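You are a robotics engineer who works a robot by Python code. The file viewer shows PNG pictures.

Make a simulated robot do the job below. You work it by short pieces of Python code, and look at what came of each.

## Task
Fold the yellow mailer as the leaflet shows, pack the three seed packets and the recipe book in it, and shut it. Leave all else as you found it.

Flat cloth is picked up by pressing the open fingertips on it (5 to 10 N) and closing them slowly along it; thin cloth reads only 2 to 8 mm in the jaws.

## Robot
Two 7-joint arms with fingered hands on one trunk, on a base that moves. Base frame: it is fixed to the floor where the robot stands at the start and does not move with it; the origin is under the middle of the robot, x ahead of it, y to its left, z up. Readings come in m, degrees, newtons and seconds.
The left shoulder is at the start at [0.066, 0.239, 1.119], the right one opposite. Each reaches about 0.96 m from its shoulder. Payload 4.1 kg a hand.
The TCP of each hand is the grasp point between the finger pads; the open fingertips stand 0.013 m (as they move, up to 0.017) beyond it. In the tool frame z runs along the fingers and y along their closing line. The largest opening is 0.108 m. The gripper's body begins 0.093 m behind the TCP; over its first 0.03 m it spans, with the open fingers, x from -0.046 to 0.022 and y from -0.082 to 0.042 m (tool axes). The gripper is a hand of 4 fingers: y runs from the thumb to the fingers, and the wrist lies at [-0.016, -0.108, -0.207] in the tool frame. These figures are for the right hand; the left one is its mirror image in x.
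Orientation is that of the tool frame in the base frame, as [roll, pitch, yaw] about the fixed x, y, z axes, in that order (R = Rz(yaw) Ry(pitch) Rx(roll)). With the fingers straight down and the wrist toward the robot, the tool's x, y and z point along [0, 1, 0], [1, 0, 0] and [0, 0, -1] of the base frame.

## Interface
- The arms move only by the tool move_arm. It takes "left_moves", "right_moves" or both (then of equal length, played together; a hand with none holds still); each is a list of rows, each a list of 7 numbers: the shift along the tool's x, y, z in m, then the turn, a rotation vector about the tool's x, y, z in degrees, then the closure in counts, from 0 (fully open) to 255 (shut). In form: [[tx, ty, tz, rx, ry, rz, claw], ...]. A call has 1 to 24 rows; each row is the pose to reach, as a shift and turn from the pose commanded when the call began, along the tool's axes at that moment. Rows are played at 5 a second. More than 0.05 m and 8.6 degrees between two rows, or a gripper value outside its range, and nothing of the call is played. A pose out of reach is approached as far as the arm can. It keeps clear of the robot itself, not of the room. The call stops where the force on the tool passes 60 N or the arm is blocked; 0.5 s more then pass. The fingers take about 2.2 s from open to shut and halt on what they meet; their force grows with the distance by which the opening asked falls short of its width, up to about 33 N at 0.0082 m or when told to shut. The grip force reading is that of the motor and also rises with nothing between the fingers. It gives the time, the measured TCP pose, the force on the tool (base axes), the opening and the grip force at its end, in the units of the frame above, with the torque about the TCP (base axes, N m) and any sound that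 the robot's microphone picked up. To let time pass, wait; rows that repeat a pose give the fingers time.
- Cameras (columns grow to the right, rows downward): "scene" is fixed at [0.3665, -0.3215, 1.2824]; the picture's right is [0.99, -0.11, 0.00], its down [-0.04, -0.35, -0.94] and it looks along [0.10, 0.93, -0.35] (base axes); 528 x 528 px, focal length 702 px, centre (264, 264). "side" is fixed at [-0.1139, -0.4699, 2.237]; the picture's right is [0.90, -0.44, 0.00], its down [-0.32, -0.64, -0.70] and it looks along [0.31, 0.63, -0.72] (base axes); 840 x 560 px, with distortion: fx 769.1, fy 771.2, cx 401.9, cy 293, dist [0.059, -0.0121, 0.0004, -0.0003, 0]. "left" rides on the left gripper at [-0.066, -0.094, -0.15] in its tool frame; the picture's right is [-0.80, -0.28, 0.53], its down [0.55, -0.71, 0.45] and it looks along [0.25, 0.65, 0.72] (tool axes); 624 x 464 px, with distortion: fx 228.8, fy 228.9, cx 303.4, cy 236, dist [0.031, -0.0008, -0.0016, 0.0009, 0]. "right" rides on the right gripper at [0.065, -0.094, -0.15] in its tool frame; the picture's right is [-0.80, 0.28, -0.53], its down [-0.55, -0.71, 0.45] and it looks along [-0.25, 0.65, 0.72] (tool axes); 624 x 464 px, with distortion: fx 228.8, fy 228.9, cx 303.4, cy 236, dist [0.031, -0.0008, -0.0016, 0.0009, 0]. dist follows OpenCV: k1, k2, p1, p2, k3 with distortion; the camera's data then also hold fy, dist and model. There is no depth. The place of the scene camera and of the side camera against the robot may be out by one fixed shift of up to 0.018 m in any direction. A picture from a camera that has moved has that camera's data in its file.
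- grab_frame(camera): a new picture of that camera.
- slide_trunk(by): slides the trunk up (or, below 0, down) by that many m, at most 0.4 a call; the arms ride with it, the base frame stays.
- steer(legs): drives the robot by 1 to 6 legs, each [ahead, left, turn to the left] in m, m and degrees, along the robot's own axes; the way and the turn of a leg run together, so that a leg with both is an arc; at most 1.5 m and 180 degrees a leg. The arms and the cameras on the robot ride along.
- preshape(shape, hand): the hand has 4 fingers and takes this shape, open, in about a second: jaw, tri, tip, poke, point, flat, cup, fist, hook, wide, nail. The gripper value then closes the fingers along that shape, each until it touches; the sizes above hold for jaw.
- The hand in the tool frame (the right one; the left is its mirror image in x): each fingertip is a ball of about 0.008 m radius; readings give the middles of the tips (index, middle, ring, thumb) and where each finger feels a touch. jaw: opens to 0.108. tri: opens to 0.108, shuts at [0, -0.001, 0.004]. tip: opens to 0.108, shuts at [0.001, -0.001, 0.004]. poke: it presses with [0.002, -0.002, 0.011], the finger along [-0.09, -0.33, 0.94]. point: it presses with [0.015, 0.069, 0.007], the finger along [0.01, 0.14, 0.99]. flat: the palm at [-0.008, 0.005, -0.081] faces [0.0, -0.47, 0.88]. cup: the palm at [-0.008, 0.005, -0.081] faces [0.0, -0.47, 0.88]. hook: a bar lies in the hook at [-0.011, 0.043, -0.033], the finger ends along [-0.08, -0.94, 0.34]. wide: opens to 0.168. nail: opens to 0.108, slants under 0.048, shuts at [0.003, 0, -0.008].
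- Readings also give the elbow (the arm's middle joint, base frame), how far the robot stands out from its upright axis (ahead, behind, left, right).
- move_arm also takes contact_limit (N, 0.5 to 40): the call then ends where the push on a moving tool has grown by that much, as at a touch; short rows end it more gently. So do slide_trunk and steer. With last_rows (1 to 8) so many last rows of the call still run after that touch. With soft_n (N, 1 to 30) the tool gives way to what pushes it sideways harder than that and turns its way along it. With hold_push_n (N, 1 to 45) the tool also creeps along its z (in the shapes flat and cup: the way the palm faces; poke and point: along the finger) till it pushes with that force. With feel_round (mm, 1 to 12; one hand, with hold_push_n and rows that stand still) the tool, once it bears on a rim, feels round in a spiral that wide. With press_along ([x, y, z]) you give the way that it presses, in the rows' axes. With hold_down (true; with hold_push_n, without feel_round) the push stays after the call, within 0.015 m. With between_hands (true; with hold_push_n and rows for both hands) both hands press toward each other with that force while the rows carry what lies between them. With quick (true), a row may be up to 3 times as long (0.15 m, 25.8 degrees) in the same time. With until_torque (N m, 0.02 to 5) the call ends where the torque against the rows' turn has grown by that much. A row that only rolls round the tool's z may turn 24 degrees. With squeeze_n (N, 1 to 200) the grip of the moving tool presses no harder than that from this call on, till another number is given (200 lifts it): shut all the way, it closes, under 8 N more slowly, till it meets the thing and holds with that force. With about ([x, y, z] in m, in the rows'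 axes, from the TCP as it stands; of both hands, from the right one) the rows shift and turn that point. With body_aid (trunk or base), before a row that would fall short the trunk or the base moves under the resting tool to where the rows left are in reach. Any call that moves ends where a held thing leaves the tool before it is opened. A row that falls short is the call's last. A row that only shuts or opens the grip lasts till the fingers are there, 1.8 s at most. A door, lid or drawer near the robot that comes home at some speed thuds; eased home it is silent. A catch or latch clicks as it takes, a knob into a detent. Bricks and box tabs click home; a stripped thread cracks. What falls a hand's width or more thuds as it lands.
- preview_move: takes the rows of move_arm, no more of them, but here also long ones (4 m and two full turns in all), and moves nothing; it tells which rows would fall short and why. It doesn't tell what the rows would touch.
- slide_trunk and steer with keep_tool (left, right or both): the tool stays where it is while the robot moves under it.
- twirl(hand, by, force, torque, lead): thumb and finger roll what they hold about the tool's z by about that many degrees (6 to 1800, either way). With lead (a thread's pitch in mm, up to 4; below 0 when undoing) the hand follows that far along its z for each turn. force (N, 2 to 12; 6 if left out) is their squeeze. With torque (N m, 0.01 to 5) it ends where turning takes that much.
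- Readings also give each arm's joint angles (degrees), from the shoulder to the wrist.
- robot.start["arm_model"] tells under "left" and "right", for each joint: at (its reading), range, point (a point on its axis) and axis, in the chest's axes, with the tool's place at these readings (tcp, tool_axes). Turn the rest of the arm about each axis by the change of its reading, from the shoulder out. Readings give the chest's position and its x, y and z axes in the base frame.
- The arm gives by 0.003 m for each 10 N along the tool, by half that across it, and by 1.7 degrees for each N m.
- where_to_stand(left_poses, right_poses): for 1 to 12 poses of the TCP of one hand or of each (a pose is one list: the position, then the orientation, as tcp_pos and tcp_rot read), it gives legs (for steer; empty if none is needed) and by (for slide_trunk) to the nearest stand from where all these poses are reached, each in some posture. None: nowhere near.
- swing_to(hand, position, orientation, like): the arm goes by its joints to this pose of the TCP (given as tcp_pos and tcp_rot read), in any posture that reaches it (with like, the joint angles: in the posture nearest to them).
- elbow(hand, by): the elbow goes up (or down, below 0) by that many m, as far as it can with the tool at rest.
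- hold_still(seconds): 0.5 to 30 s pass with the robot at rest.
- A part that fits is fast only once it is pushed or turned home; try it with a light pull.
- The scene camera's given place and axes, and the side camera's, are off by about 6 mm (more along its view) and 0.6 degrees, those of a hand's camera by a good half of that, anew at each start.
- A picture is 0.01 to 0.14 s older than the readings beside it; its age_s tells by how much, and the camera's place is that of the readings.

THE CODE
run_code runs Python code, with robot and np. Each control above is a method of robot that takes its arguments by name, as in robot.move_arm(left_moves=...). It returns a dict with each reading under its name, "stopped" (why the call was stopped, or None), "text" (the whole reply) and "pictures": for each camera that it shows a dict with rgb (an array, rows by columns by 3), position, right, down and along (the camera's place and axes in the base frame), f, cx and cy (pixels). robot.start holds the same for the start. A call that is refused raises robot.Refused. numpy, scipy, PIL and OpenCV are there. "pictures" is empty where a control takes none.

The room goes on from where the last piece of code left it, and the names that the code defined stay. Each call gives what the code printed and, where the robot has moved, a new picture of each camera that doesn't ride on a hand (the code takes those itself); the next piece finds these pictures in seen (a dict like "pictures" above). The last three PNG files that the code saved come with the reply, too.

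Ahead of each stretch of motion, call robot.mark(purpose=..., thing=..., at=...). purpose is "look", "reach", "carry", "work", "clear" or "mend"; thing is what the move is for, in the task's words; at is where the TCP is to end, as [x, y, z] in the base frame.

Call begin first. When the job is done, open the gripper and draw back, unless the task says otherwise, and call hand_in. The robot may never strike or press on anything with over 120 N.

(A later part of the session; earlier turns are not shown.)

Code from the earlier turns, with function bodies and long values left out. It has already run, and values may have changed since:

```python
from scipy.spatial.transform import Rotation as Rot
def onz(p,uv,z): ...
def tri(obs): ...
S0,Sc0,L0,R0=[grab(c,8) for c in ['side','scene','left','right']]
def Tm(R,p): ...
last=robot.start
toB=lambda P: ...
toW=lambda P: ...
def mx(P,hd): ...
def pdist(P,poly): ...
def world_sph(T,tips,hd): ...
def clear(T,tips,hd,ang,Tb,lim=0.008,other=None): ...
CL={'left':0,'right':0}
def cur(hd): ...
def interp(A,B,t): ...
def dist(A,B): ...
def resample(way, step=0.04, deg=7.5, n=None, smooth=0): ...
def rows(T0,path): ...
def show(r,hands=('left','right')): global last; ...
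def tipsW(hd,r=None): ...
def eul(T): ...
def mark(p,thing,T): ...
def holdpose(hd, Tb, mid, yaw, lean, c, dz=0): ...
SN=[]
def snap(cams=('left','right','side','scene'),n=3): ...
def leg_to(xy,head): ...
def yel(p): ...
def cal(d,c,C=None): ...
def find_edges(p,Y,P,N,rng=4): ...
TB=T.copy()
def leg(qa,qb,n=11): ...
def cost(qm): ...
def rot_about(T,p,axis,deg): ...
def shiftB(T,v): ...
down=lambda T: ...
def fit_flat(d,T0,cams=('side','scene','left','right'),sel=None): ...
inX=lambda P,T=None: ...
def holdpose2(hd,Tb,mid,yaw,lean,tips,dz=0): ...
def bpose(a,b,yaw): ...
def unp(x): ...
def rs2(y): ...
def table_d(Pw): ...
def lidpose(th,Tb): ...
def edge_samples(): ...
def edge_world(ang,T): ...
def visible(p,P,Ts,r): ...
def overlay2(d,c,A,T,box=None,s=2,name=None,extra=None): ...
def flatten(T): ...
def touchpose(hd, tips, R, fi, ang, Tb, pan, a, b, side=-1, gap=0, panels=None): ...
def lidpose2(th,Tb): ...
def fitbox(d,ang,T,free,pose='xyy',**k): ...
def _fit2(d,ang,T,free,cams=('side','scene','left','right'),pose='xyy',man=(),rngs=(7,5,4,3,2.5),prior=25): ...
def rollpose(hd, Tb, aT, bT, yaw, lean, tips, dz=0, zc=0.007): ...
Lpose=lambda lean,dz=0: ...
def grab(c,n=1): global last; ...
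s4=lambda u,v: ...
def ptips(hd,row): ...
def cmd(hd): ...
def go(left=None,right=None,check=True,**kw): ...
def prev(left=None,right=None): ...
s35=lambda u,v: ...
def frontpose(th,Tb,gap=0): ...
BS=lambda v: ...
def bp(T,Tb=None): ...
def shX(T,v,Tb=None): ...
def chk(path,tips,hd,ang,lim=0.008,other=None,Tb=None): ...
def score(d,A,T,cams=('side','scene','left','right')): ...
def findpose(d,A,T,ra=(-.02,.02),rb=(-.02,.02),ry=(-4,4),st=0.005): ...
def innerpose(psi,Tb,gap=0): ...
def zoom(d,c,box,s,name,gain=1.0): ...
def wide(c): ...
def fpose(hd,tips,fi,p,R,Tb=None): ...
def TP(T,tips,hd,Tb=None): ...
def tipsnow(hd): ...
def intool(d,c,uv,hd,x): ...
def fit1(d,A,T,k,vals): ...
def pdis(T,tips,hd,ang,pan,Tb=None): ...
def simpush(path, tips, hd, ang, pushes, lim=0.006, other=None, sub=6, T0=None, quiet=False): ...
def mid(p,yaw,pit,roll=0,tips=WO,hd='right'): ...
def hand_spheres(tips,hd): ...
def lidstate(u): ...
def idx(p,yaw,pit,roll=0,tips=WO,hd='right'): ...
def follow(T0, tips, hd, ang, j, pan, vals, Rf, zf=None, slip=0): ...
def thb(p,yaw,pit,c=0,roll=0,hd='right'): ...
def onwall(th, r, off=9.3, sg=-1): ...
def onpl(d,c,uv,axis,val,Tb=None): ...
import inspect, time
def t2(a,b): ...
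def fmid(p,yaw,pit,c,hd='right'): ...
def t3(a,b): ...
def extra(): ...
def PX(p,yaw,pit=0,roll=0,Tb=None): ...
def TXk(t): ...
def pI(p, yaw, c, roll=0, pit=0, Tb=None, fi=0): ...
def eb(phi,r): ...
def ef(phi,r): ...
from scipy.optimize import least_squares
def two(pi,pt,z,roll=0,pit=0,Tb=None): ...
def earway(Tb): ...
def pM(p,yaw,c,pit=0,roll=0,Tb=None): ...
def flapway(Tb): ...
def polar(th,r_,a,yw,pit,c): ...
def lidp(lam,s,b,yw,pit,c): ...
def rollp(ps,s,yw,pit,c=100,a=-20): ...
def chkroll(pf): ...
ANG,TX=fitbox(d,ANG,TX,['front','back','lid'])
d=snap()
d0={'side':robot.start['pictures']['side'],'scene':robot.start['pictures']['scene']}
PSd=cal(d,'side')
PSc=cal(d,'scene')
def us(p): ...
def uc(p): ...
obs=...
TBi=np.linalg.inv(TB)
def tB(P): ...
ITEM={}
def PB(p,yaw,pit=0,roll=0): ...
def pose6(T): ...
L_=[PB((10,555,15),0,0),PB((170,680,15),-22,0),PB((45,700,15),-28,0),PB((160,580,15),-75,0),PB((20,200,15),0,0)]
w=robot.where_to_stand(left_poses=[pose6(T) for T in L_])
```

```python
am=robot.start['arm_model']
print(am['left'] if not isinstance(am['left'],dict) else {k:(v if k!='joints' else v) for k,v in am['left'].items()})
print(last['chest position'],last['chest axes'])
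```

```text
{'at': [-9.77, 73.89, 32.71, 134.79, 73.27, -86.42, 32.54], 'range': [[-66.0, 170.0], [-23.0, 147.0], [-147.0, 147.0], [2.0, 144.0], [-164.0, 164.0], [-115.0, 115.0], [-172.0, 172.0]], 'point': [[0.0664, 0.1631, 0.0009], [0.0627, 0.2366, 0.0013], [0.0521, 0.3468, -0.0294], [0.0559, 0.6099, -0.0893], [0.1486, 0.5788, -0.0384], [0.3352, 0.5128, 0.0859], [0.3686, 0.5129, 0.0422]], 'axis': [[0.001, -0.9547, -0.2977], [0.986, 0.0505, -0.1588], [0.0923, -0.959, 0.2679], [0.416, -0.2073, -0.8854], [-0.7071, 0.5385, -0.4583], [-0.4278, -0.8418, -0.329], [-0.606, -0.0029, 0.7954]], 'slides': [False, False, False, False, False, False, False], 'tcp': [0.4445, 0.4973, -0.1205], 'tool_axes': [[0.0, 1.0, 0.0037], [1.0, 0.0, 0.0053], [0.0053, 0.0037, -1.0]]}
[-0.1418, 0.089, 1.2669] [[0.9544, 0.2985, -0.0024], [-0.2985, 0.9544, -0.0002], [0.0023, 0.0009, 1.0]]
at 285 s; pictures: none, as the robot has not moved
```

```python
def FK(hd,q):
    m=am[hd]; T=np.eye(4); pts=[]
    for i in range(7):
        ax=np.array(m['axis'][i]); p=np.array(m['point'][i])
        R=Rot.from_rotvec(ax/np.linalg.norm(ax)*np.radians(q[i]-m['at'][i])).as_matrix()
        pts.append(T[:3,:3]@p+T[:3,3])
        M=np.eye(4); M[:3,:3]=R; M[:3,3]=p-R@p; T=T@M
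    E=np.eye(4); E[:3,:3]=np.array(m['tool_axes']).T; E[:3,3]=m['tcp']
    return T@E,pts
def chest(r=None):
    r=last if r is None else r
    C=np.eye(4); C[:3,:3]=np.array(r['chest axes']).T; C[:3,3]=r['chest position']; return C
for hd in ('left','right'):
    T,_=FK(hd,last[hd+'_joint angles']); print(((chest()@T)[:3,3]-cur(hd)[:3,3])*1000)
def IK(hd,T,C,q0,w=0.0005):
    Tt=np.linalg.inv(C)@T; rg=np.array(am[hd]['range']); q0=np.clip(np.array(q0,float),rg[:,0]+1.1,rg[:,1]-1.1)
    def f(q):
        F_,_=FK(hd,q)
        return np.r_[(F_[:3,3]-Tt[:3,3])*100,Rot.from_matrix(F_[:3,:3].T@Tt[:3,:3]).as_rotvec()*20,(q-q0)*w]
    s=least_squares(f,q0,bounds=(rg[:,0]+1,rg[:,1]-1),max_nfev=60)
    e=f(s.x); return s.x,np.linalg.norm(e[:3])*10,np.degrees(np.linalg.norm(e[3:6])/20)
def chestB(a,b,dz=0):
    C=TB@Tm(np.array([a,b,1.2669-TB[2,3]+dz]),np.eye(3)) if False else None
    M=np.eye(4); M[:3,3]=[a,b,1.2669-TB[2,3]+dz]; return TB@M
print((TBi@chest())[:3,3]*1000)
qn=[20,25,-35,110,0,-90,40]
for a,b,dz in [(-0.585,0.25,0),(-0.56,0.30,0),(-0.56,0.30,-0.08),(-0.53,0.30,0)]:
    print(a,b,dz)
    for T in [PB((11,554,15),0,0),PB((175,686,15),-25,0),PB((50,703,15),-30,0),PB((167,582,15),-88,0),PB((167,582,15),2,0),PB((40,230,15),0,0)]:
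        q,e,er=IK('left',T,chestB(a,b,dz),qn); print('   ',q.round(0),round(e,1),round(er,1))
```

```text
[-2.9 -3.3  1.3]
[-3.  -2.7  1.5]
[-670.7 -102.   424.2]
-0.585 0.25 0
    [ 13.  33. -21. 113.  18. -78.  34.] 0.0 0.0
    [ 39.  36. -10.  62.  54. -64. -25.] 0.0 0.0
    [ 18.  42.  -3.  91.  57. -72. -22.] 0.0 0.0
    [ 64.  30. -34.  21.  90. -83. -96.] 5.6 1.9
    [ 34.  30. -22.  79.  24. -67.  27.] 0.0 0.0
    [ 36.  10. -51.  94.   3. -88.  62.] 0.0 0.0
-0.56 0.3 0
    [ 12.  30. -25. 117.  12. -82.  38.] 0.0 0.0
    [ 33.  36. -14.  76.  50. -66. -14.] 0.0 0.0
    [ 14.  42.  -7. 101.  54. -70. -13.] 0.0 0.0
    [ 53.  32. -26.  49.  83. -85. -78.] 0.0 0.0
    [ 31.  28. -24.  87.  19. -71.  32.] 0.0 0.0
    [ 39.   7. -57.  93.   2. -90.  68.] 0.0 0.0
-0.56 0.3 -0.08
    [ 18.  30. -21. 125.  17. -95.  37.] 0.0 0.0
    [ 36.  38. -10.  83.  50. -75. -10.] 0.0 0.0
    [ 18.  43.  -1. 107.  55. -82.  -9.] 0.0 0.0
    [ 54.  38. -27.  60.  87. -89. -69.] 0.0 0.0
    [ 35.  29. -21.  94.  22. -82.  32.] 0.0 0.0
    [  44.    7.  -53.  100.    6. -101.   66.] 0.0 0.0
-0.53 0.3 0
    [  8.  30. -26. 122.  10. -84.  38.] 0.0 0.0
    [ 28.  38. -13.  84.  49. -67. -11.] 0.0 0.0
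    [ 10.  42.  -5. 106.  53. -71. -12.] 0.0 0.0
    [ 50.  41. -39.  63.  95. -77. -71.] 0.0 0.0
    [ 27.  29. -24.  94.  18. -74.  34.] 0.0 0.0
    [ 37.   8. -60.  98.   1. -93.  70.] 0.0 0.0
at 285 s; pictures: none, as the robot has not moved
```

```python
def lidfr(gam,H=(80.,71.)):
    g=np.radians(gam); return np.array([H[0],0,H[1]]),np.array([-np.cos(g),0,np.sin(g)]),np.array([-np.sin(g),0,-np.cos(g)])
def Rwing(sg,gam,chi,tau):
    H,s,n=lidfr(gam); b=np.array([0,sg,0.]); c=np.radians(chi); t=np.radians(tau)
    z0=-(np.sin(c)*b+np.cos(c)*n); y=np.cos(c)*b-np.sin(c)*n
    z=np.cos(t)*z0-np.sin(t)*s
    return np.c_[np.cross(y,z),y,z]
def mkT(p,R,Tb):
    M=np.eye(4); M[:3,:3]=R; M[:3,3]=np.array(p)/1000.; return Tb@M
def wingpt(sg,gam,om,s_,t,off=0):
    H,s,n=lidfr(gam); b=np.array([0,sg,0.]); o=np.radians(om)
    return H+s_*s+108.2*b+t*(np.cos(o)*b+np.sin(o)*n)+off*(np.sin(o)*b-np.cos(o)*n)
TXf=TB@Tm(np.array([0.04,0.25,0]),np.eye(3)) if False else mkT((40,250,0),np.eye(3),TB)
Cc=chestB(-0.56,0.30)
for tau in (0,25):
  for hd,sg in (('left',1),('right',-1)):
    q=[20,45,-35,110,0,-60,0] if hd=='left' else [20,45,-35,110,0,-60,0]
    print(hd,tau)
    for gam,chi,om,t2 in [(117,80,0,tau),(117,50,30,tau),(117,18,65,tau),(95,40,97,tau+15),(70,60,97,tau+30),(42,60,97,tau+50)]:
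        T=mkT(wingpt(sg,gam,om,95,30),Rwing(sg,gam,chi,t2) if gam==117 else Rwing(sg,117,chi,tau),TXf)
        q,e,er=IK(hd,T,Cc,q); _,pts=FK(hd,q)
        print('   ',gam,chi,q.round(0),round(e,1),round(er,1),'elb',tB((Cc@np.r_[pts[3],1])[:3]).round(0),'wr',tB((Cc@np.r_[pts[5],1])[:3]).round(0))
```

```text
left 0
    117 80 [ 25.   6.   1.  98.  49. -63.  73.] 0.0 0.0 elb [-295.  564.   94.] wr [ 29. 573. 206.]
    117 50 [ 19.  -5. -10. 108.  -2. -63.  98.] 0.0 0.0 elb [-340.  492.   74.] wr [-50. 473. 246.]
    117 18 [ 21. -13. -22.  96. -50. -73. 126.] 0.0 0.0 elb [-341.  433.   86.] wr [-74. 332. 258.]
    95 40 [ 14.  -6. -23. 112. -24. -68. 113.] 0.0 0.0 elb [-376.  478.   63.] wr [-112.  405.  257.]
    70 60 [  9.   6. -22. 121.   6. -61. 106.] 0.0 0.0 elb [-403.  562.   52.] wr [-124.  480.  225.]
    42 60 [  2.   6. -24. 121.   4. -55. 104.] 0.0 0.0 elb [-449.  562.   44.] wr [-154.  480.  187.]
right 0
    117 80 [ 24.  16.   6.  96.  61. -65.  69.] 0.0 0.0 elb [-297.  -36.  105.] wr [ 29. -73. 206.]
    117 50 [ 18.   2.  -1. 111.  10. -65.  91.] 0.0 0.0 elb [-339.   54.   71.] wr [-50.  27. 246.]
    117 18 [ 18.  -9. -12. 104. -42. -68. 114.] 0.0 0.0 elb [-351.  136.   75.] wr [-74. 168. 258.]
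    95 40 [ 12.  -1. -12. 119. -11. -69. 103.] 0.0 0.0 elb [-382.   79.   56.] wr [-112.   95.  257.]
    70 60 [  7.  10.  -9. 124.  21. -63.  95.] 0.0 0.0 elb [-416.   -0.   52.] wr [-124.   20.  225.]
    42 60 [ -0.   9. -10. 125.  21. -58.  92.] 0.0 0.0 elb [-462.    4.   45.] wr [-154.   20.  188.]
left 25
    117 80 [ 35.  12.  -5.  94.  45. -80.  70.] 0.0 0.0 elb [-237.  591.  138.] wr [ 71. 561. 284.]
    117 50 [ 32.   5. -15. 105.   7. -89.  95.] 0.0 0.0 elb [-259.  542.  115.] wr [ -2. 464. 322.]
    117 18 [  37.   -2.  -28.   95.  -25. -105.  117.] 0.0 0.0 elb [-243.  483.  132.] wr [-23. 328. 332.]
    95 40 [ 29.   1. -25. 111.  -9. -99. 105.] 0.0 0.0 elb [-280.  514.  103.] wr [-63. 397. 332.]
    70 60 [ 21.   5. -19. 120.  12. -91.  93.] 0.0 0.0 elb [-321.  552.   80.] wr [-78. 469. 302.]
    42 60 [ 14.   5. -22. 122.   9. -87.  92.] 0.0 0.0 elb [-366.  555.   62.] wr [-108.  469.  264.]
right 25
    117 80 [ 33.  21.   0.  92.  55. -82.  64.] 0.0 0.0 elb [-244.  -56.  149.] wr [ 71. -61. 284.]
    117 50 [ 29.  13.  -8. 108.  16. -89.  90.] 0.0 0.0 elb [-268.   -6.  115.] wr [ -2.  37. 322.]
    117 18 [  33.    7.  -22.  103.  -19. -103.  111.] 0.0 0.0 elb [-253.   51.  119.] wr [-22. 172. 332.]
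    95 40 [ 26.   9. -17. 117.  -0. -98.  99.] 0.0 0.0 elb [-291.   22.   96.] wr [-63. 103. 332.]
    70 60 [ 19.  12.  -8. 123.  23. -92.  87.] 0.0 0.0 elb [-332.   -9.   80.] wr [-77.  31. 302.]
    42 60 [ 12.  12. -10. 125.  21. -88.  85.] 0.0 0.0 elb [-379.   -8.   63.] wr [-108.   31.  264.]
at 285 s; pictures: none, as the robot has not moved
```

```python
CL['left']=180
Lc=cmd('left'); Rc_=cur('right').copy(); Rcm=cmd('right')
print(bp(Rcm),bp(Rc_),bp(Lc))
R0=Rcm.copy(); R0[2,3]=Rc_[2,3]+0.0005
TXa=TX.copy(); TXb=mkT((-70,-140,0),Rot.from_euler('z',-1.5,degrees=True).as_matrix(),TB)
wl=[(Lc,180),(shX(Lc,(0,0.012,0.03)),175),(PB((-150,95,128),-55,3),130),(PB((-140,130,130),-2,0),75)]
pl=resample(wl,0.03,7.5,n=13,smooth=1)
ts=np.clip((np.arange(13)-1)/10,0,1); ts=ts*ts*(3-2*ts)
pr=[(interp(TXa,TXb,t)@np.linalg.inv(TXa)@R0,255) for t in ts]
print([clear(T,wide(c),'left',ANG,interp(TXa,TXb,t),0.02) for (T,c),t in zip(pl,ts)])
print(prev(left=pl,right=pr))
mark('carry','yellow mailer: slide it fully onto the bench',pr[-1][0])
r=go(left=pl,right=pr,squeeze_n=25)
extra()
time.sleep(0.8); d=snap()
TX=findpose(d,ANG,TXb,ra=(-0.01,0.01),rb=(-0.01,0.01),ry=(-3,6),st=0.005)
ANG,TX=fitbox(d,ANG,TX,['front','back','lid','wR','wL'])
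overlay2(d,'side',ANG,TX,s=2,name='o_side.png')
```

```text
([-30.0, -118.0, 7.0], 'yaw/pitch/roll', [97.0, -15.0, 0.0]) ([-27.0, -115.0, 15.0], 'yaw/pitch/roll', [97.0, -15.0, -0.0]) ([-25.0, 144.0, 82.0], 'yaw/pitch/roll', [-90.0, -0.0, 0.0])
[{}, {}, {}, {}, {}, {}, {}, {}, {}, {}, {}, {}, {}]
every row is in reach
True
t 288.4 stopped: None {"left joints allow a turn about the tool's z of": [360.0, -80.0], "right joints allow a turn about the tool's z of": [160.0, -160.0], 'stops so far': '1, the hardest at 62 N'}
  left B [-141.9  129.4  129.6] F [-0.2 -0.3  0.7] M [ 0. -0.  0.] w 0.1192 g 0.0 q [  92   72 -125  138   19  -56  114] elb [-0.3  0.4  0.5] {}
  right B [-102.1 -254.8   16.3] F [0.1 0.5 1.9] M [ 0.1 -0.   0.1] w 0.0116 g 25.0 q [ 54  49 -67 106  81 -65 -33] elb [-0.3 -0.6  0.3] {'right_touch': [[0.0101, 0.0078, 0.0039], [-0.0088, 0.0082, 0.0045], [-0.028, 0.0061, 0.0013], [0.0006, -0.0016, 0.0005]]}
['t: 288.4', 'stops so far: 1, the hardest at 62 N']
[(np.float64(51.9), -10, 5, np.float64(6.0)), (np.float64(51.9), -10, 10, np.float64(4.5)), (np.float64(51.4), -10, 5, np.float64(4.5)), (np.float64(49.0), -10, 10, np.float64(6.0))]
box [ -80.  -136.5    0. ] rpy [0. 0. 4.] {'front': (84.7, 77), 'back': (89.1, 0), 'lid': (-24.3, 0), 'wR': (10.1, 33), 'wL': (-3.8, 84)} res 0.54
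at 288 s; pictures: scene, side, o_side.png
```

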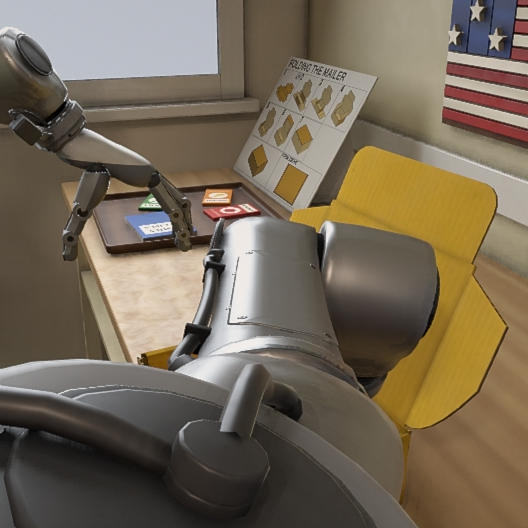

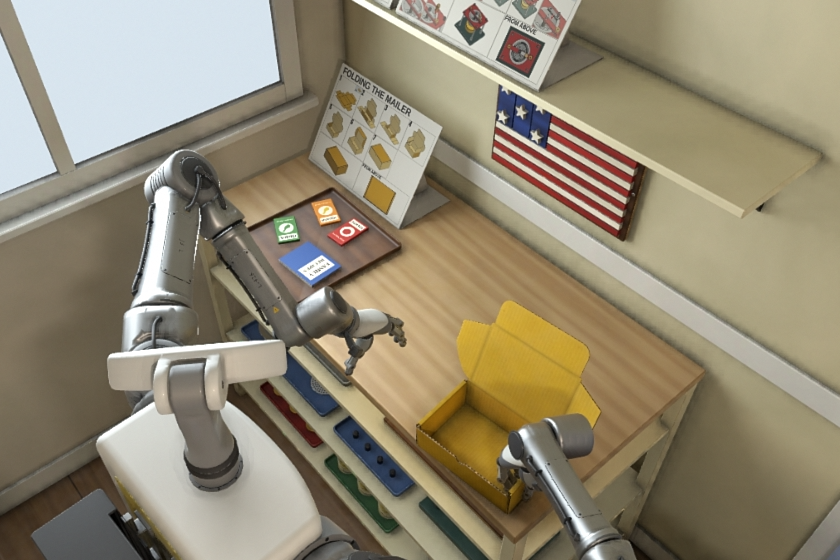

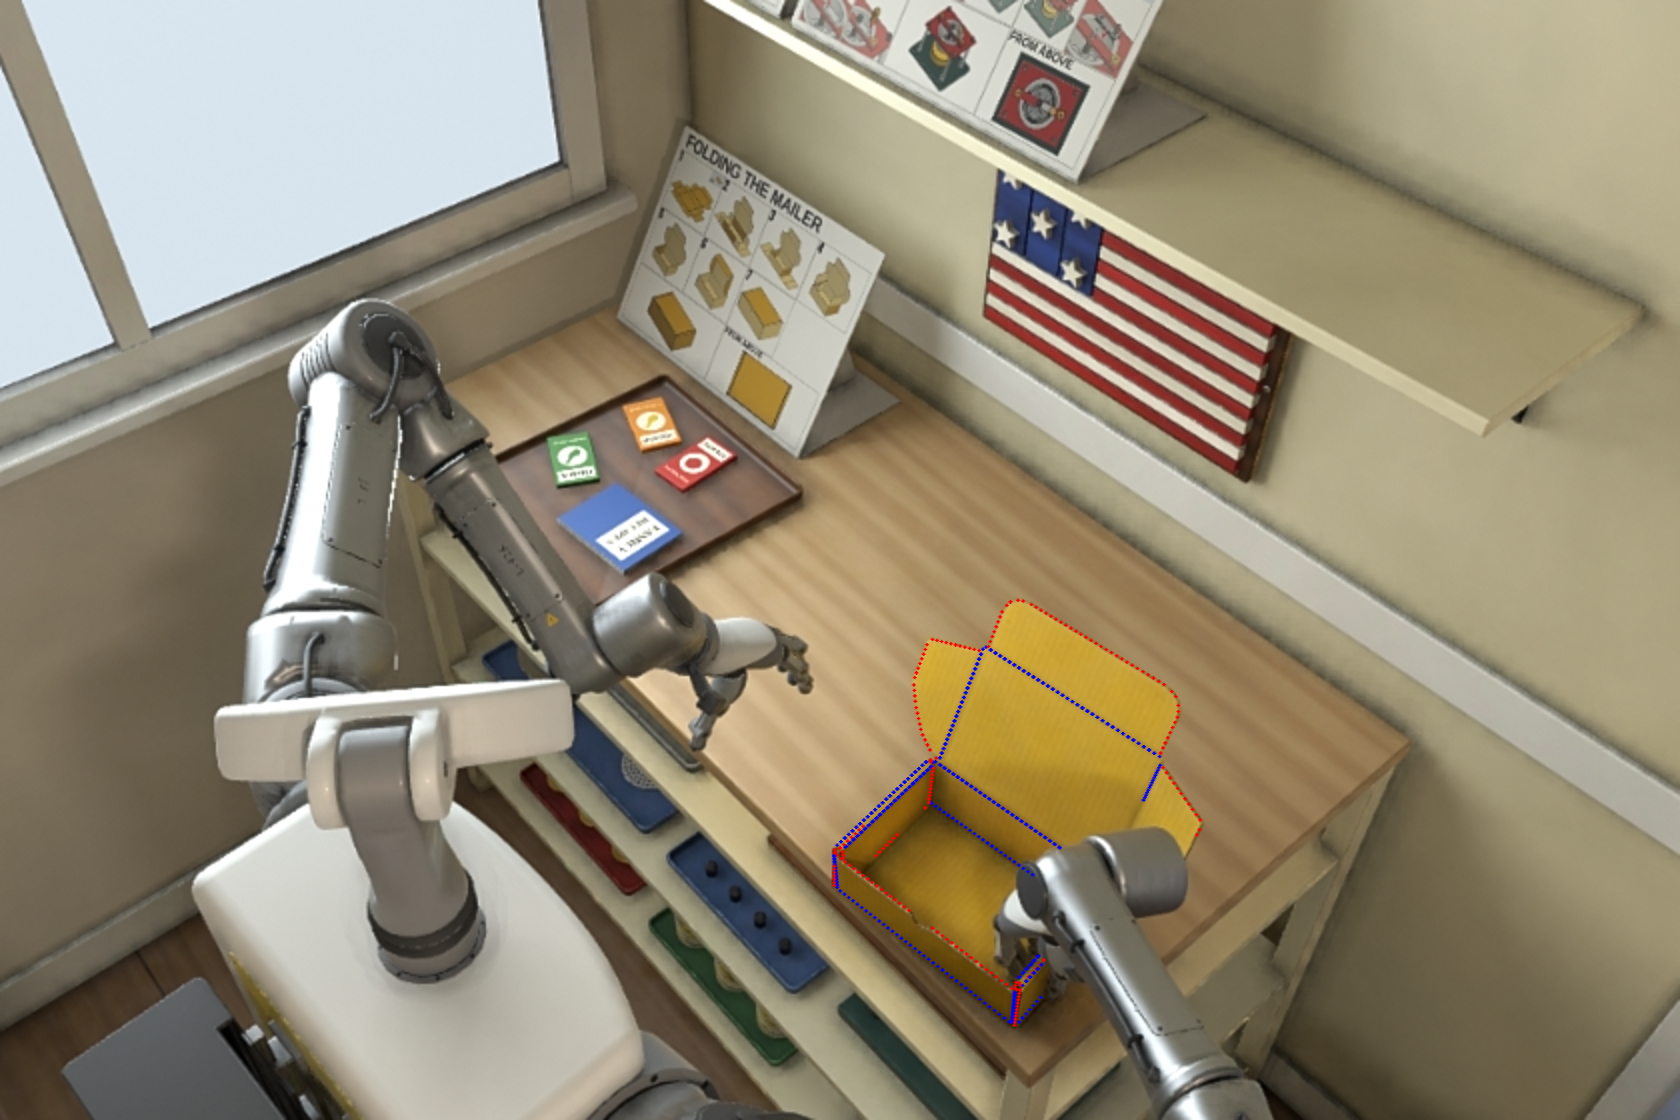

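```python
mark('carry','yellow mailer: bring it beside the tray',TB@np.array([[1,0,0,0.009],[0,1,0,0.147],[0,0,1,0.016],[0,0,0,1]]))
last=robot.elbow(hand='left',by=-0.33); show(last)
w=(TB@np.array([-0.56,0.30,0,1]))[:2]
lg=leg_to(w,17.32); print(lg)
```

```text
t 290.8 stopped: None {'stops so far': '1, the hardest at 62 N'}
  left B [-141.9  129.6  129.8] F [-0.4  0.2 -0.8] M [ 0. -0.  0.] w 0.1192 g 0.1 q [ 24  48 -35 137  26 -95  58] elb [-0.4  0.4  0.2] {}
  right B [-101.8 -255.5   16.1] F [ 0.  -0.2  2.6] M [ 0.1 -0.   0.1] w 0.0118 g 25.0 q [ 54  49 -67 106  81 -65 -34] elb [-0.3 -0.6  0.3] {'right_touch': [[0.0097, 0.0078, 0.0045], [-0.0101, 0.0067, 0.0044], [-0.0278, 0.0067, -0.0008], [0.0012, -0.0023, 0.0005]]}
[0.11210323471543948, 0.40140997041919435, -0.28000000000000114]
at 291 s; pictures: scene, side
```

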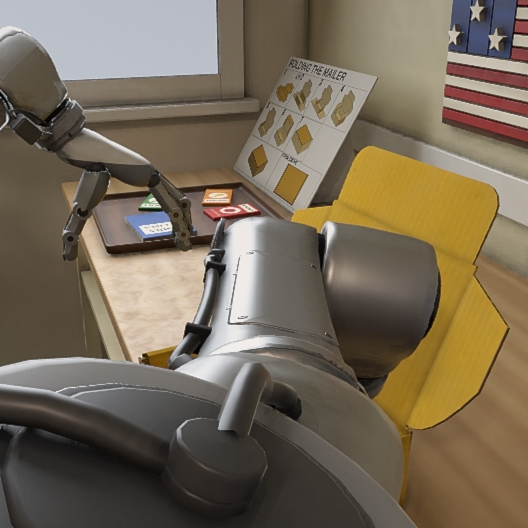

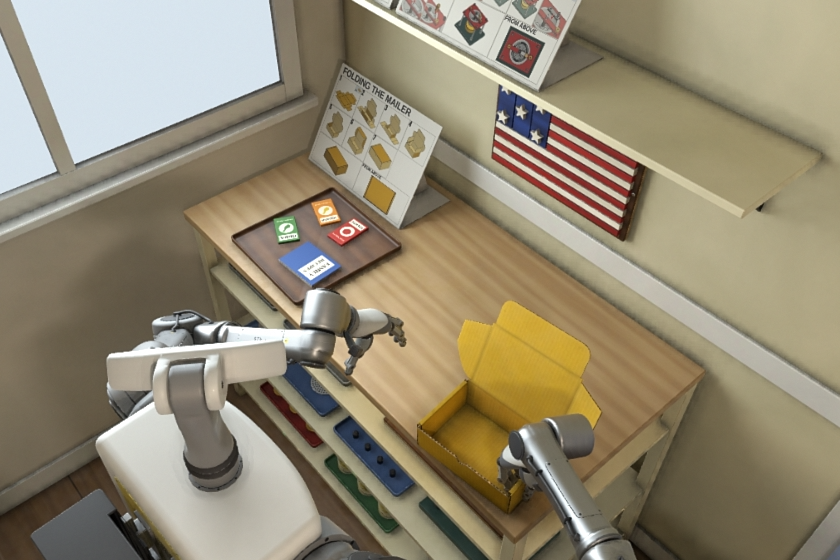

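```python
Rprev=cur('right').copy(); TXa=TX.copy()
last=robot.steer(legs=[[0.112,0.395,0.0]]); show(last); extra()
print(tB(chest()[:3,3]), last['robot x, y, heading'])
TXb=cur('right')@np.linalg.inv(Rprev)@TXa
time.sleep(0.8); d=snap()
yb=np.degrees(np.arctan2(TXb[1,0],TXb[0,0])); TXb=mkT((TXb[0,3]*1000,TXb[1,3]*1000,TB[2,3]*1000),Rot.from_euler('z',yb,degrees=True).as_matrix(),np.eye(4))
TX=findpose(d,ANG,TXb,ra=(-0.015,0.015),rb=(-0.015,0.015),ry=(-6,6),st=0.005)
ANG,TX=fitbox(d,ANG,TX,['front','back','lid','wR','wL'])
for c in ['side','left','right']: overlay2(d,c,ANG,TX,s=2,name=f'o_{c}.png')
```

```text
t 293.9 stopped: None {'stops so far': '1, the hardest at 62 N'}
  left B [-24.6 519.6 130.1] F [-0.3  0.3  0.8] M [0. 0. 0.] w 0.1192 g 0.2 q [ 24  48 -36 137  25 -95  59] elb [-0.3  0.8  0.2] {}
  right B [ 10.5 134.3  14.7] F [ 0.3  0.5 -0.2] M [0.1 0.  0. ] w 0.0119 g 25.1 q [ 54  49 -67 106  80 -65 -33] elb [-0.2 -0.2  0.3] {'right_touch': [[0.0086, 0.0095, 0.0044], [-0.0079, 0.0068, 0.0045], [-0.0267, 0.0043, 0.0005], [0.0019, -0.0018, 0.0021]]}
['t: 293.9', 'stops so far: 1, the hardest at 62 N']
[-554.7  292.9  426.8] [-0.1538, 0.4974, 16.7]
[(np.float64(62.6), 5, 0, np.float64(-3.0)), (np.float64(62.6), 5, -5, np.float64(-1.5)), (np.float64(62.0), 10, 0, np.float64(-1.5)), (np.float64(61.6), 10, 5, np.float64(-3.0))]
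box [ 39. 253.   0.] rpy [0.  0.  0.8] {'front': (84.9, 95), 'back': (87.6, 0), 'lid': (-21.9, 0), 'wR': (11.4, 50), 'wL': (-2.5, 84)} res 0.4
at 294 s; pictures: scene, side, o_side.png, o_left.png, o_right.png
```

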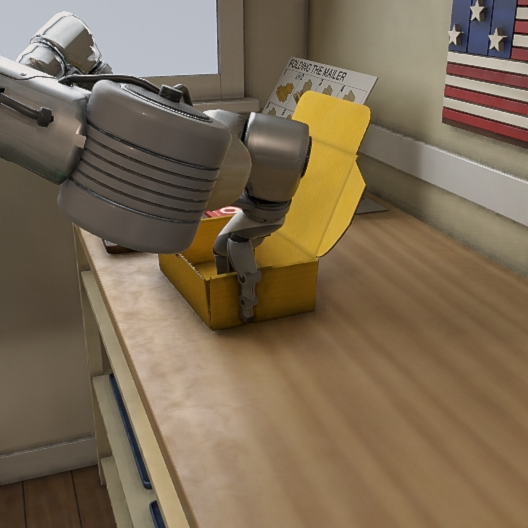

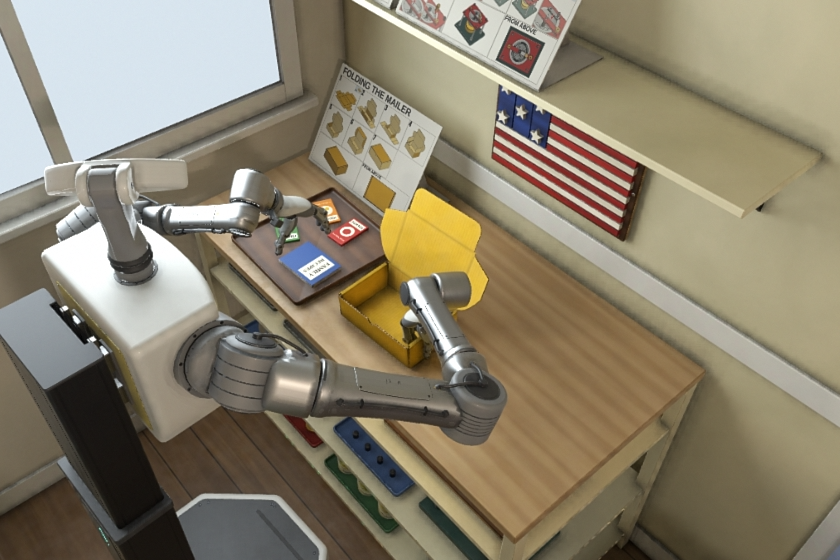

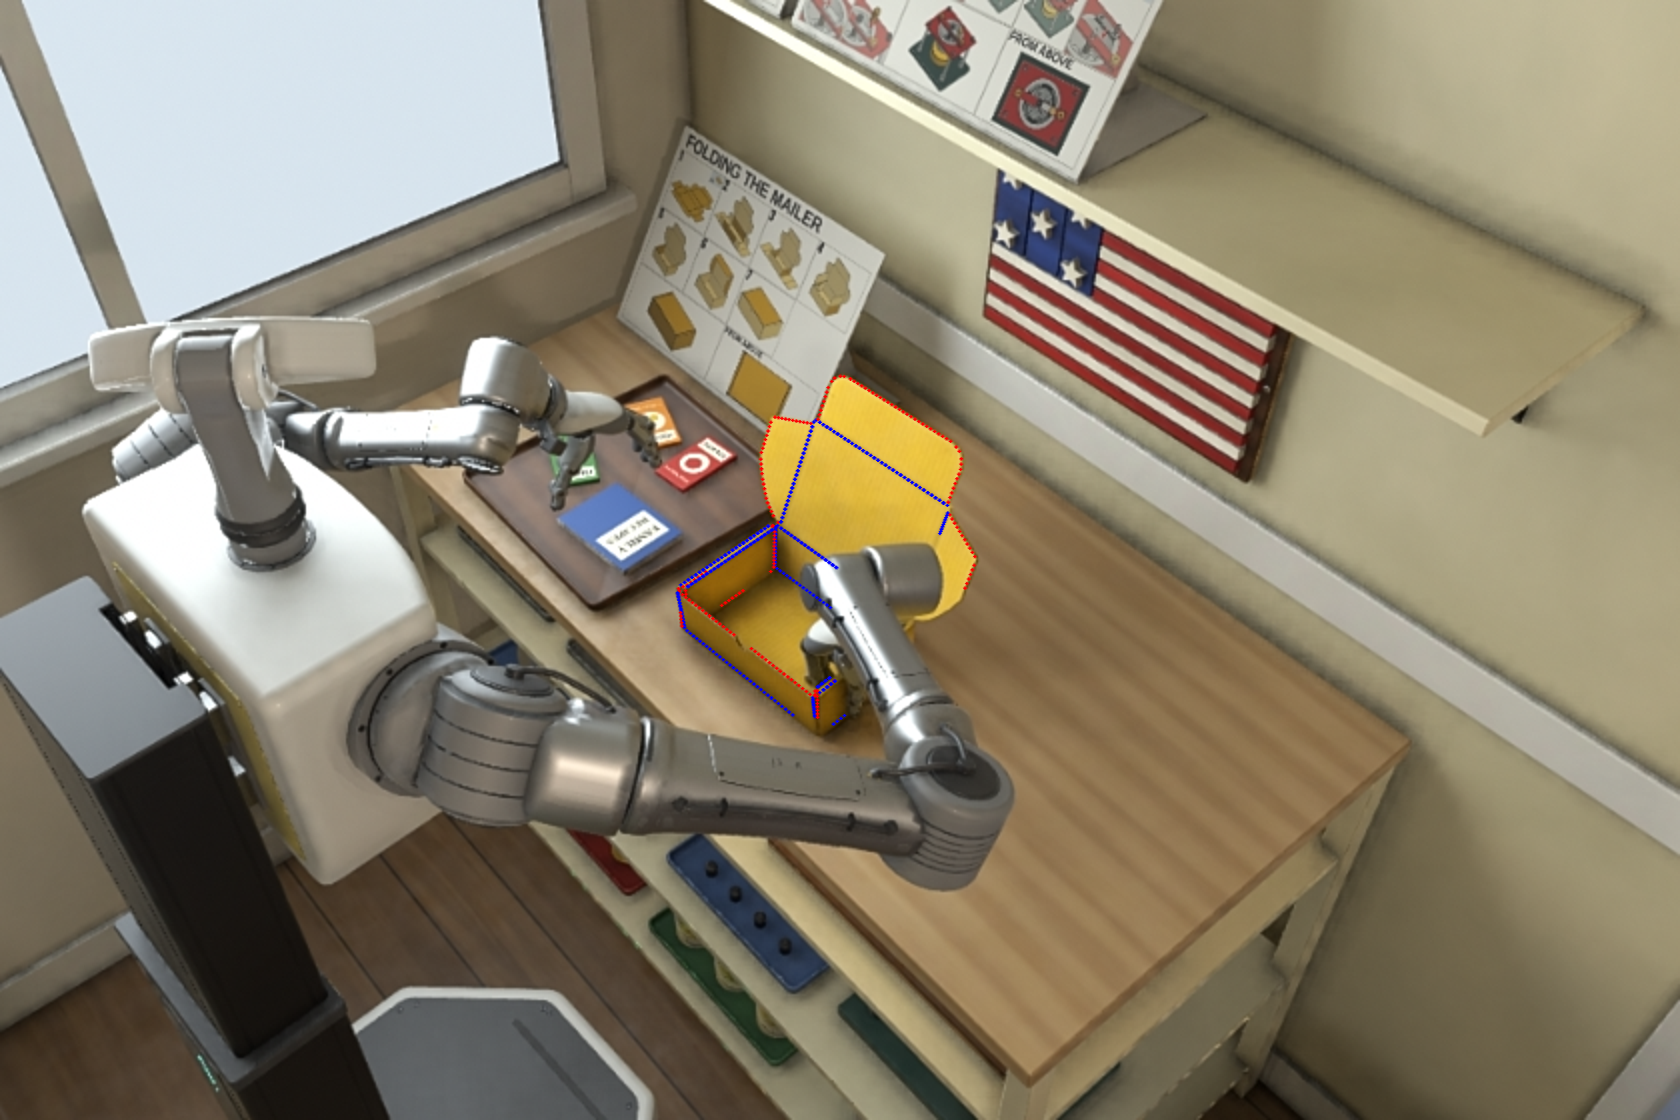

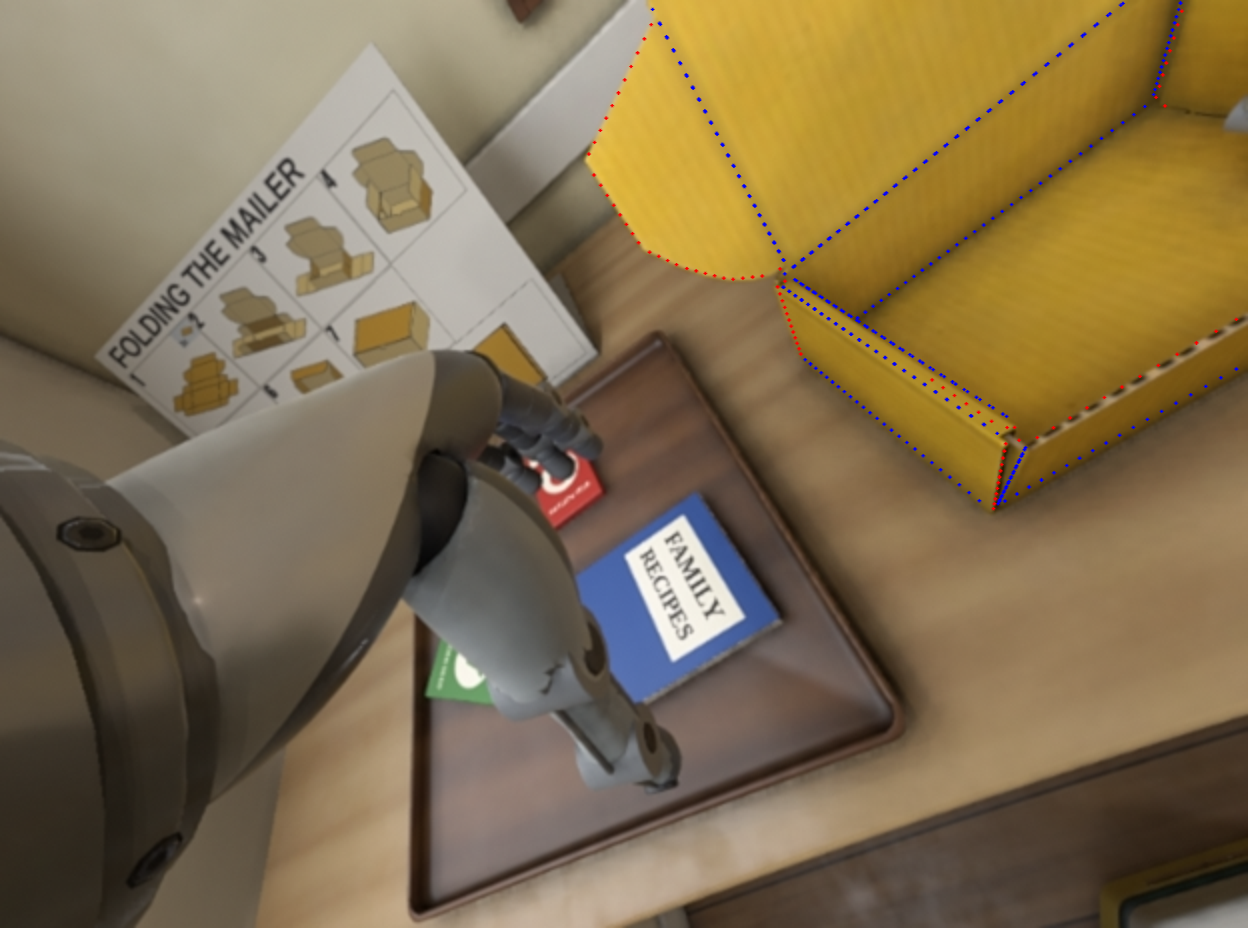

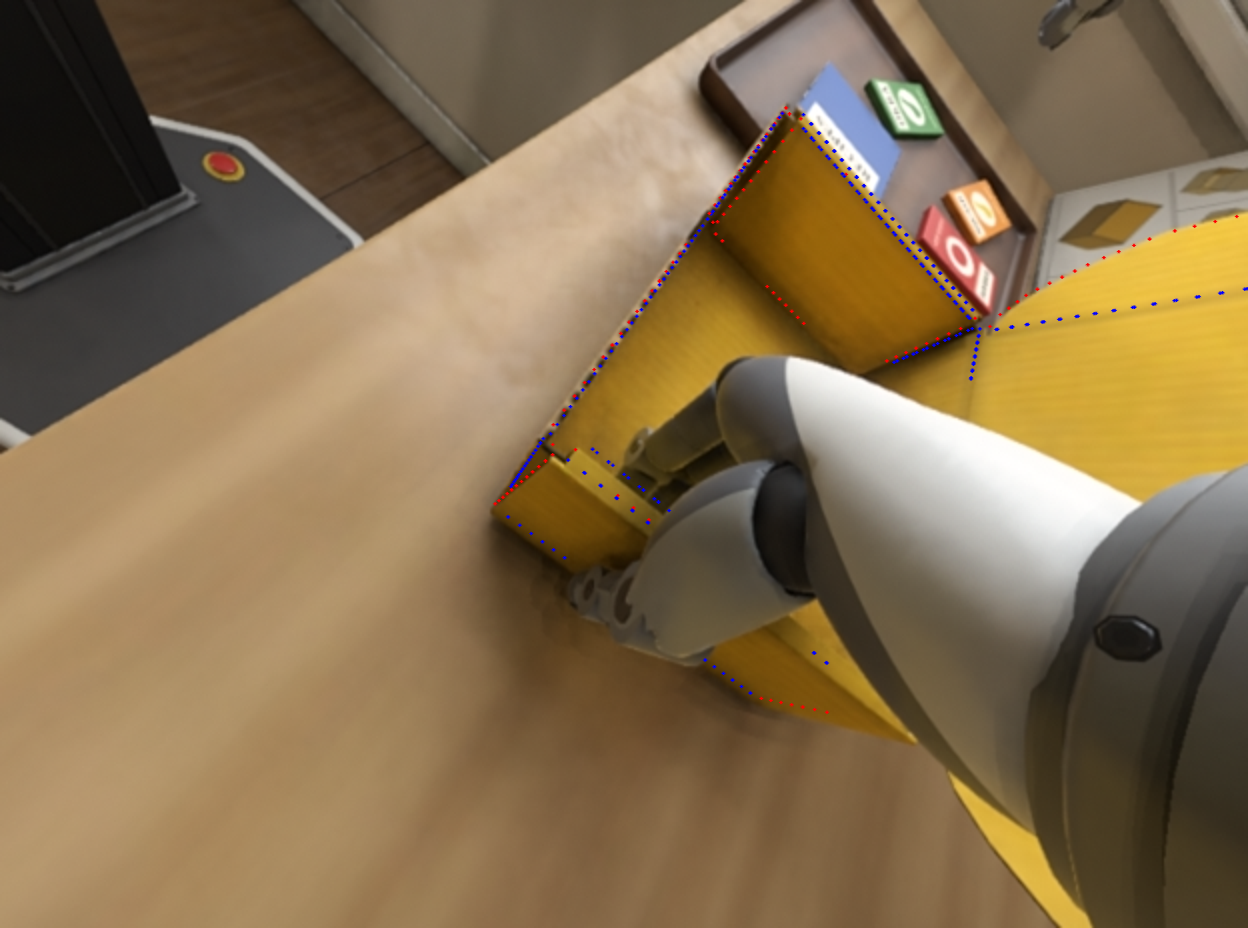

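```python
zoom(d,'left',(260,220,420,380),7,'z1.png')
zoom(d,'right',(380,10,540,170),7,'z2.png')
```

```text
at 294 s; pictures: z1.png, z2.png
```

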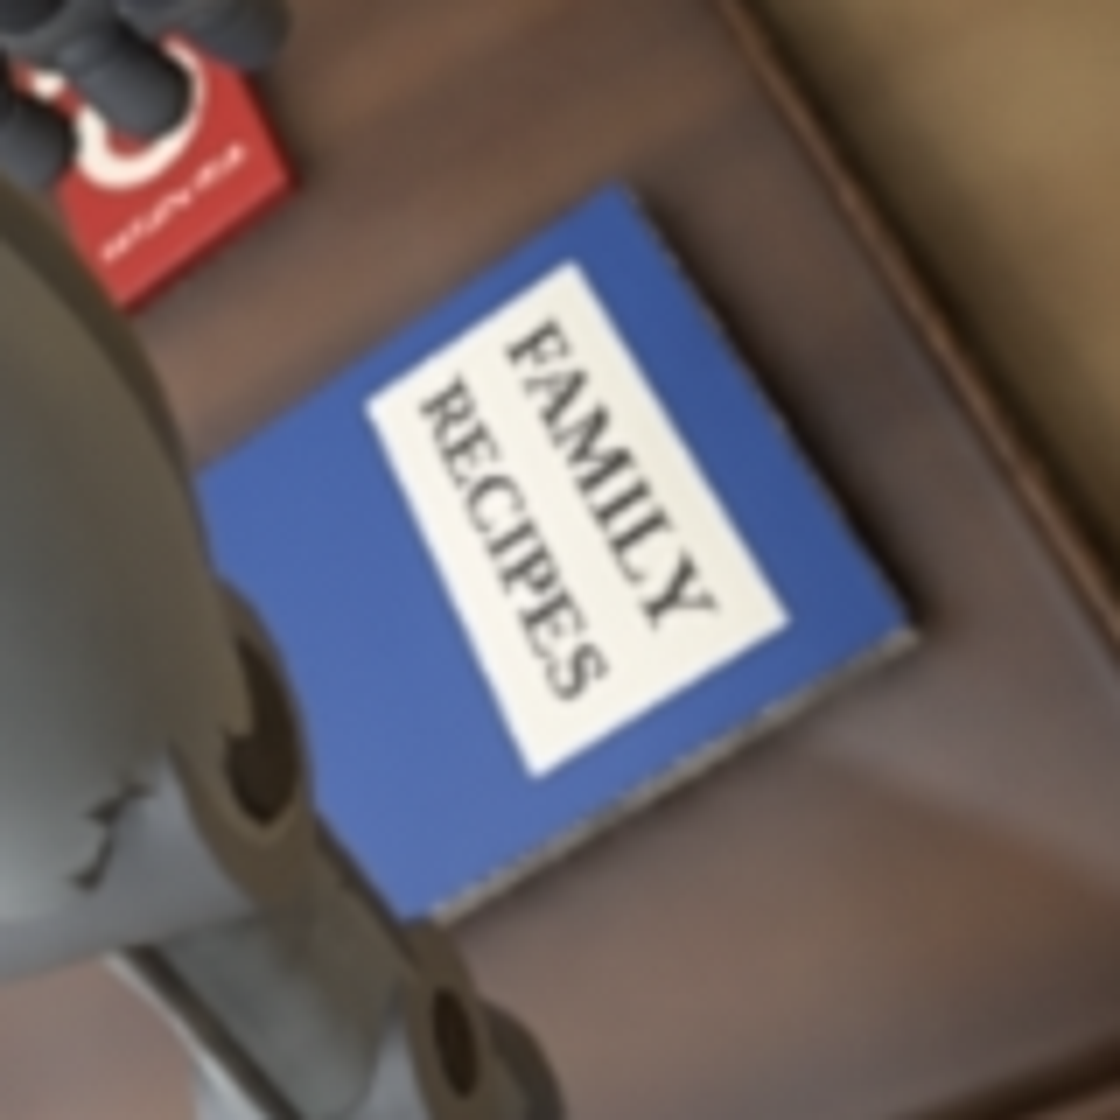

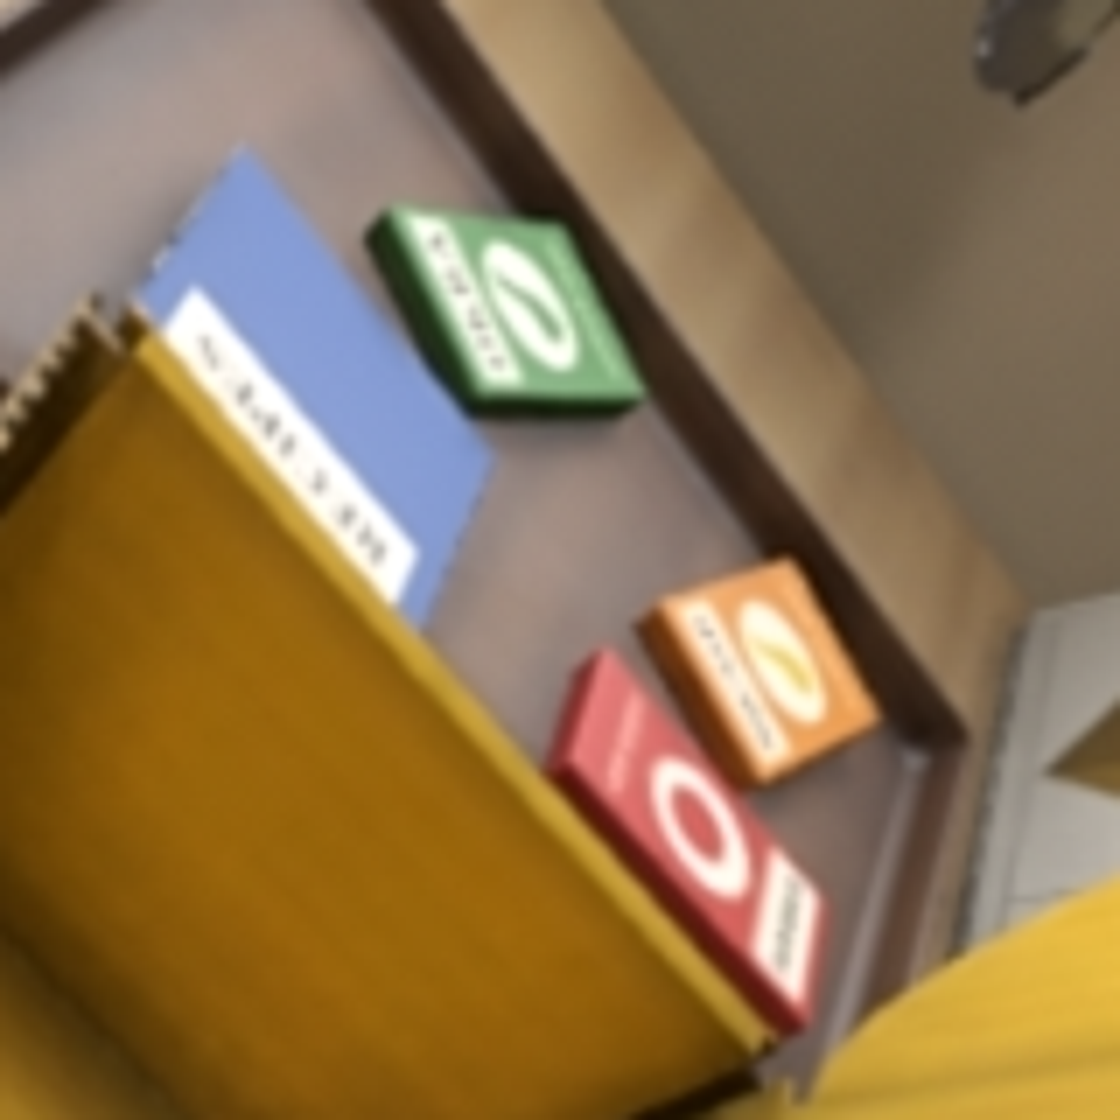

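```python
PL=cal(d,'left'); PR=cal(d,'right')
def ul(p): return (260+(p[0]+.5)/7-.5,220+(p[1]+.5)/7-.5)
def ur(p): return (380+(p[0]+.5)/7-.5,10+(p[1]+.5)/7-.5)
def tr(L): 
    P,e=tri(L); return tB(P).round(1),np.round(np.abs(np.array(e)).max(),1)
o=obs['book']
print('C',tr([(PSd,us(o[0][2])),(PSc,uc(o[1][2])),(PL,ul((622,178)))]),tB(onz(PL,ul((622,178)),TB[2,3]+.0117)))
print('D',tr([(PSd,us(o[0][3])),(PSc,uc(o[1][3])),(PL,ul((913,620)))]),tB(onz(PL,ul((913,620)),TB[2,3]+.0117)))
print('A',tr([(PSd,us(o[0][0])),(PSc,uc(o[1][0])),(PR,ur((244,143)))]))
print('B',tr([(PSd,us(o[0][1])),(PSc,uc(o[1][1])),(PR,ur((497,458)))]))
print('label',tr([(PL,ul((365,403))),(PR,ur((420,552)))]),tr([(PL,ul((535,779))),(PR,ur((195,285)))]))
print('red',tr([(PSd,us(obs['red'][0][3])),(PL,ul((292,172))),(PR,ur((560,757)))]),tr([(PSd,us(obs['red'][0][0])),(PR,ur((607,648)))]))
print('green',[tr([(PSd,us(p)),(PR,ur(q))]) for p,q in zip(obs['green'][0],[(563,220),(645,397),(478,397),(388,207)])])
print('orange',[tr([(PSd,us(p)),(PR,ur(q))]) for p,q in zip(obs['orange'][0],[(790,558),(880,718),(765,782),(657,603)])])
print('bottom corners', tr([(PL,ul((922,640))),(PSc,uc((345,530)))]) )
```

```text
C (array([ 61.2, 487.8,  12.2]), np.float64(0.3)) [ 61.7 487.5  11.7]
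D (array([-37.5, 486.8,  11.4]), np.float64(0.1)) [-37.5 486.7  11.7]
A (array([-38.9, 619. ,  12.5]), np.float64(0.5))
B (array([ 61.4, 622.1,  11.8]), np.float64(0.6))
label (array([ 53. , 556.4,  11.8]), np.float64(0.5)) (array([-28.2, 555.2,  11.8]), np.float64(0.4))
red (array([115.7, 550.8,   9.9]), np.float64(0.6)) (array([116.6, 607.7,  10. ]), np.float64(0.2))
green [(array([ 49.3, 758.9,  11.8]), np.float64(0.2)), (array([ 99.3, 730.6,  10.6]), np.float64(0.2)), (array([ 51.3, 646.7,   8.9]), np.float64(0.1)), (array([  2.3, 675.3,   9.2]), np.float64(0.2))]
orange [(array([169.9, 743.5,  10.2]), np.float64(0.3)), (array([220.3, 717.4,  11.3]), np.float64(0.1)), (array([180.7, 627.8,  10.6]), np.float64(0.4)), (array([129.1, 653.2,   9.1]), np.float64(0.0))]
bottom corners (array([-38.1, 487.7,   5.7]), np.float64(0.7))
at 294 s; pictures: none, as the robot has not moved
```

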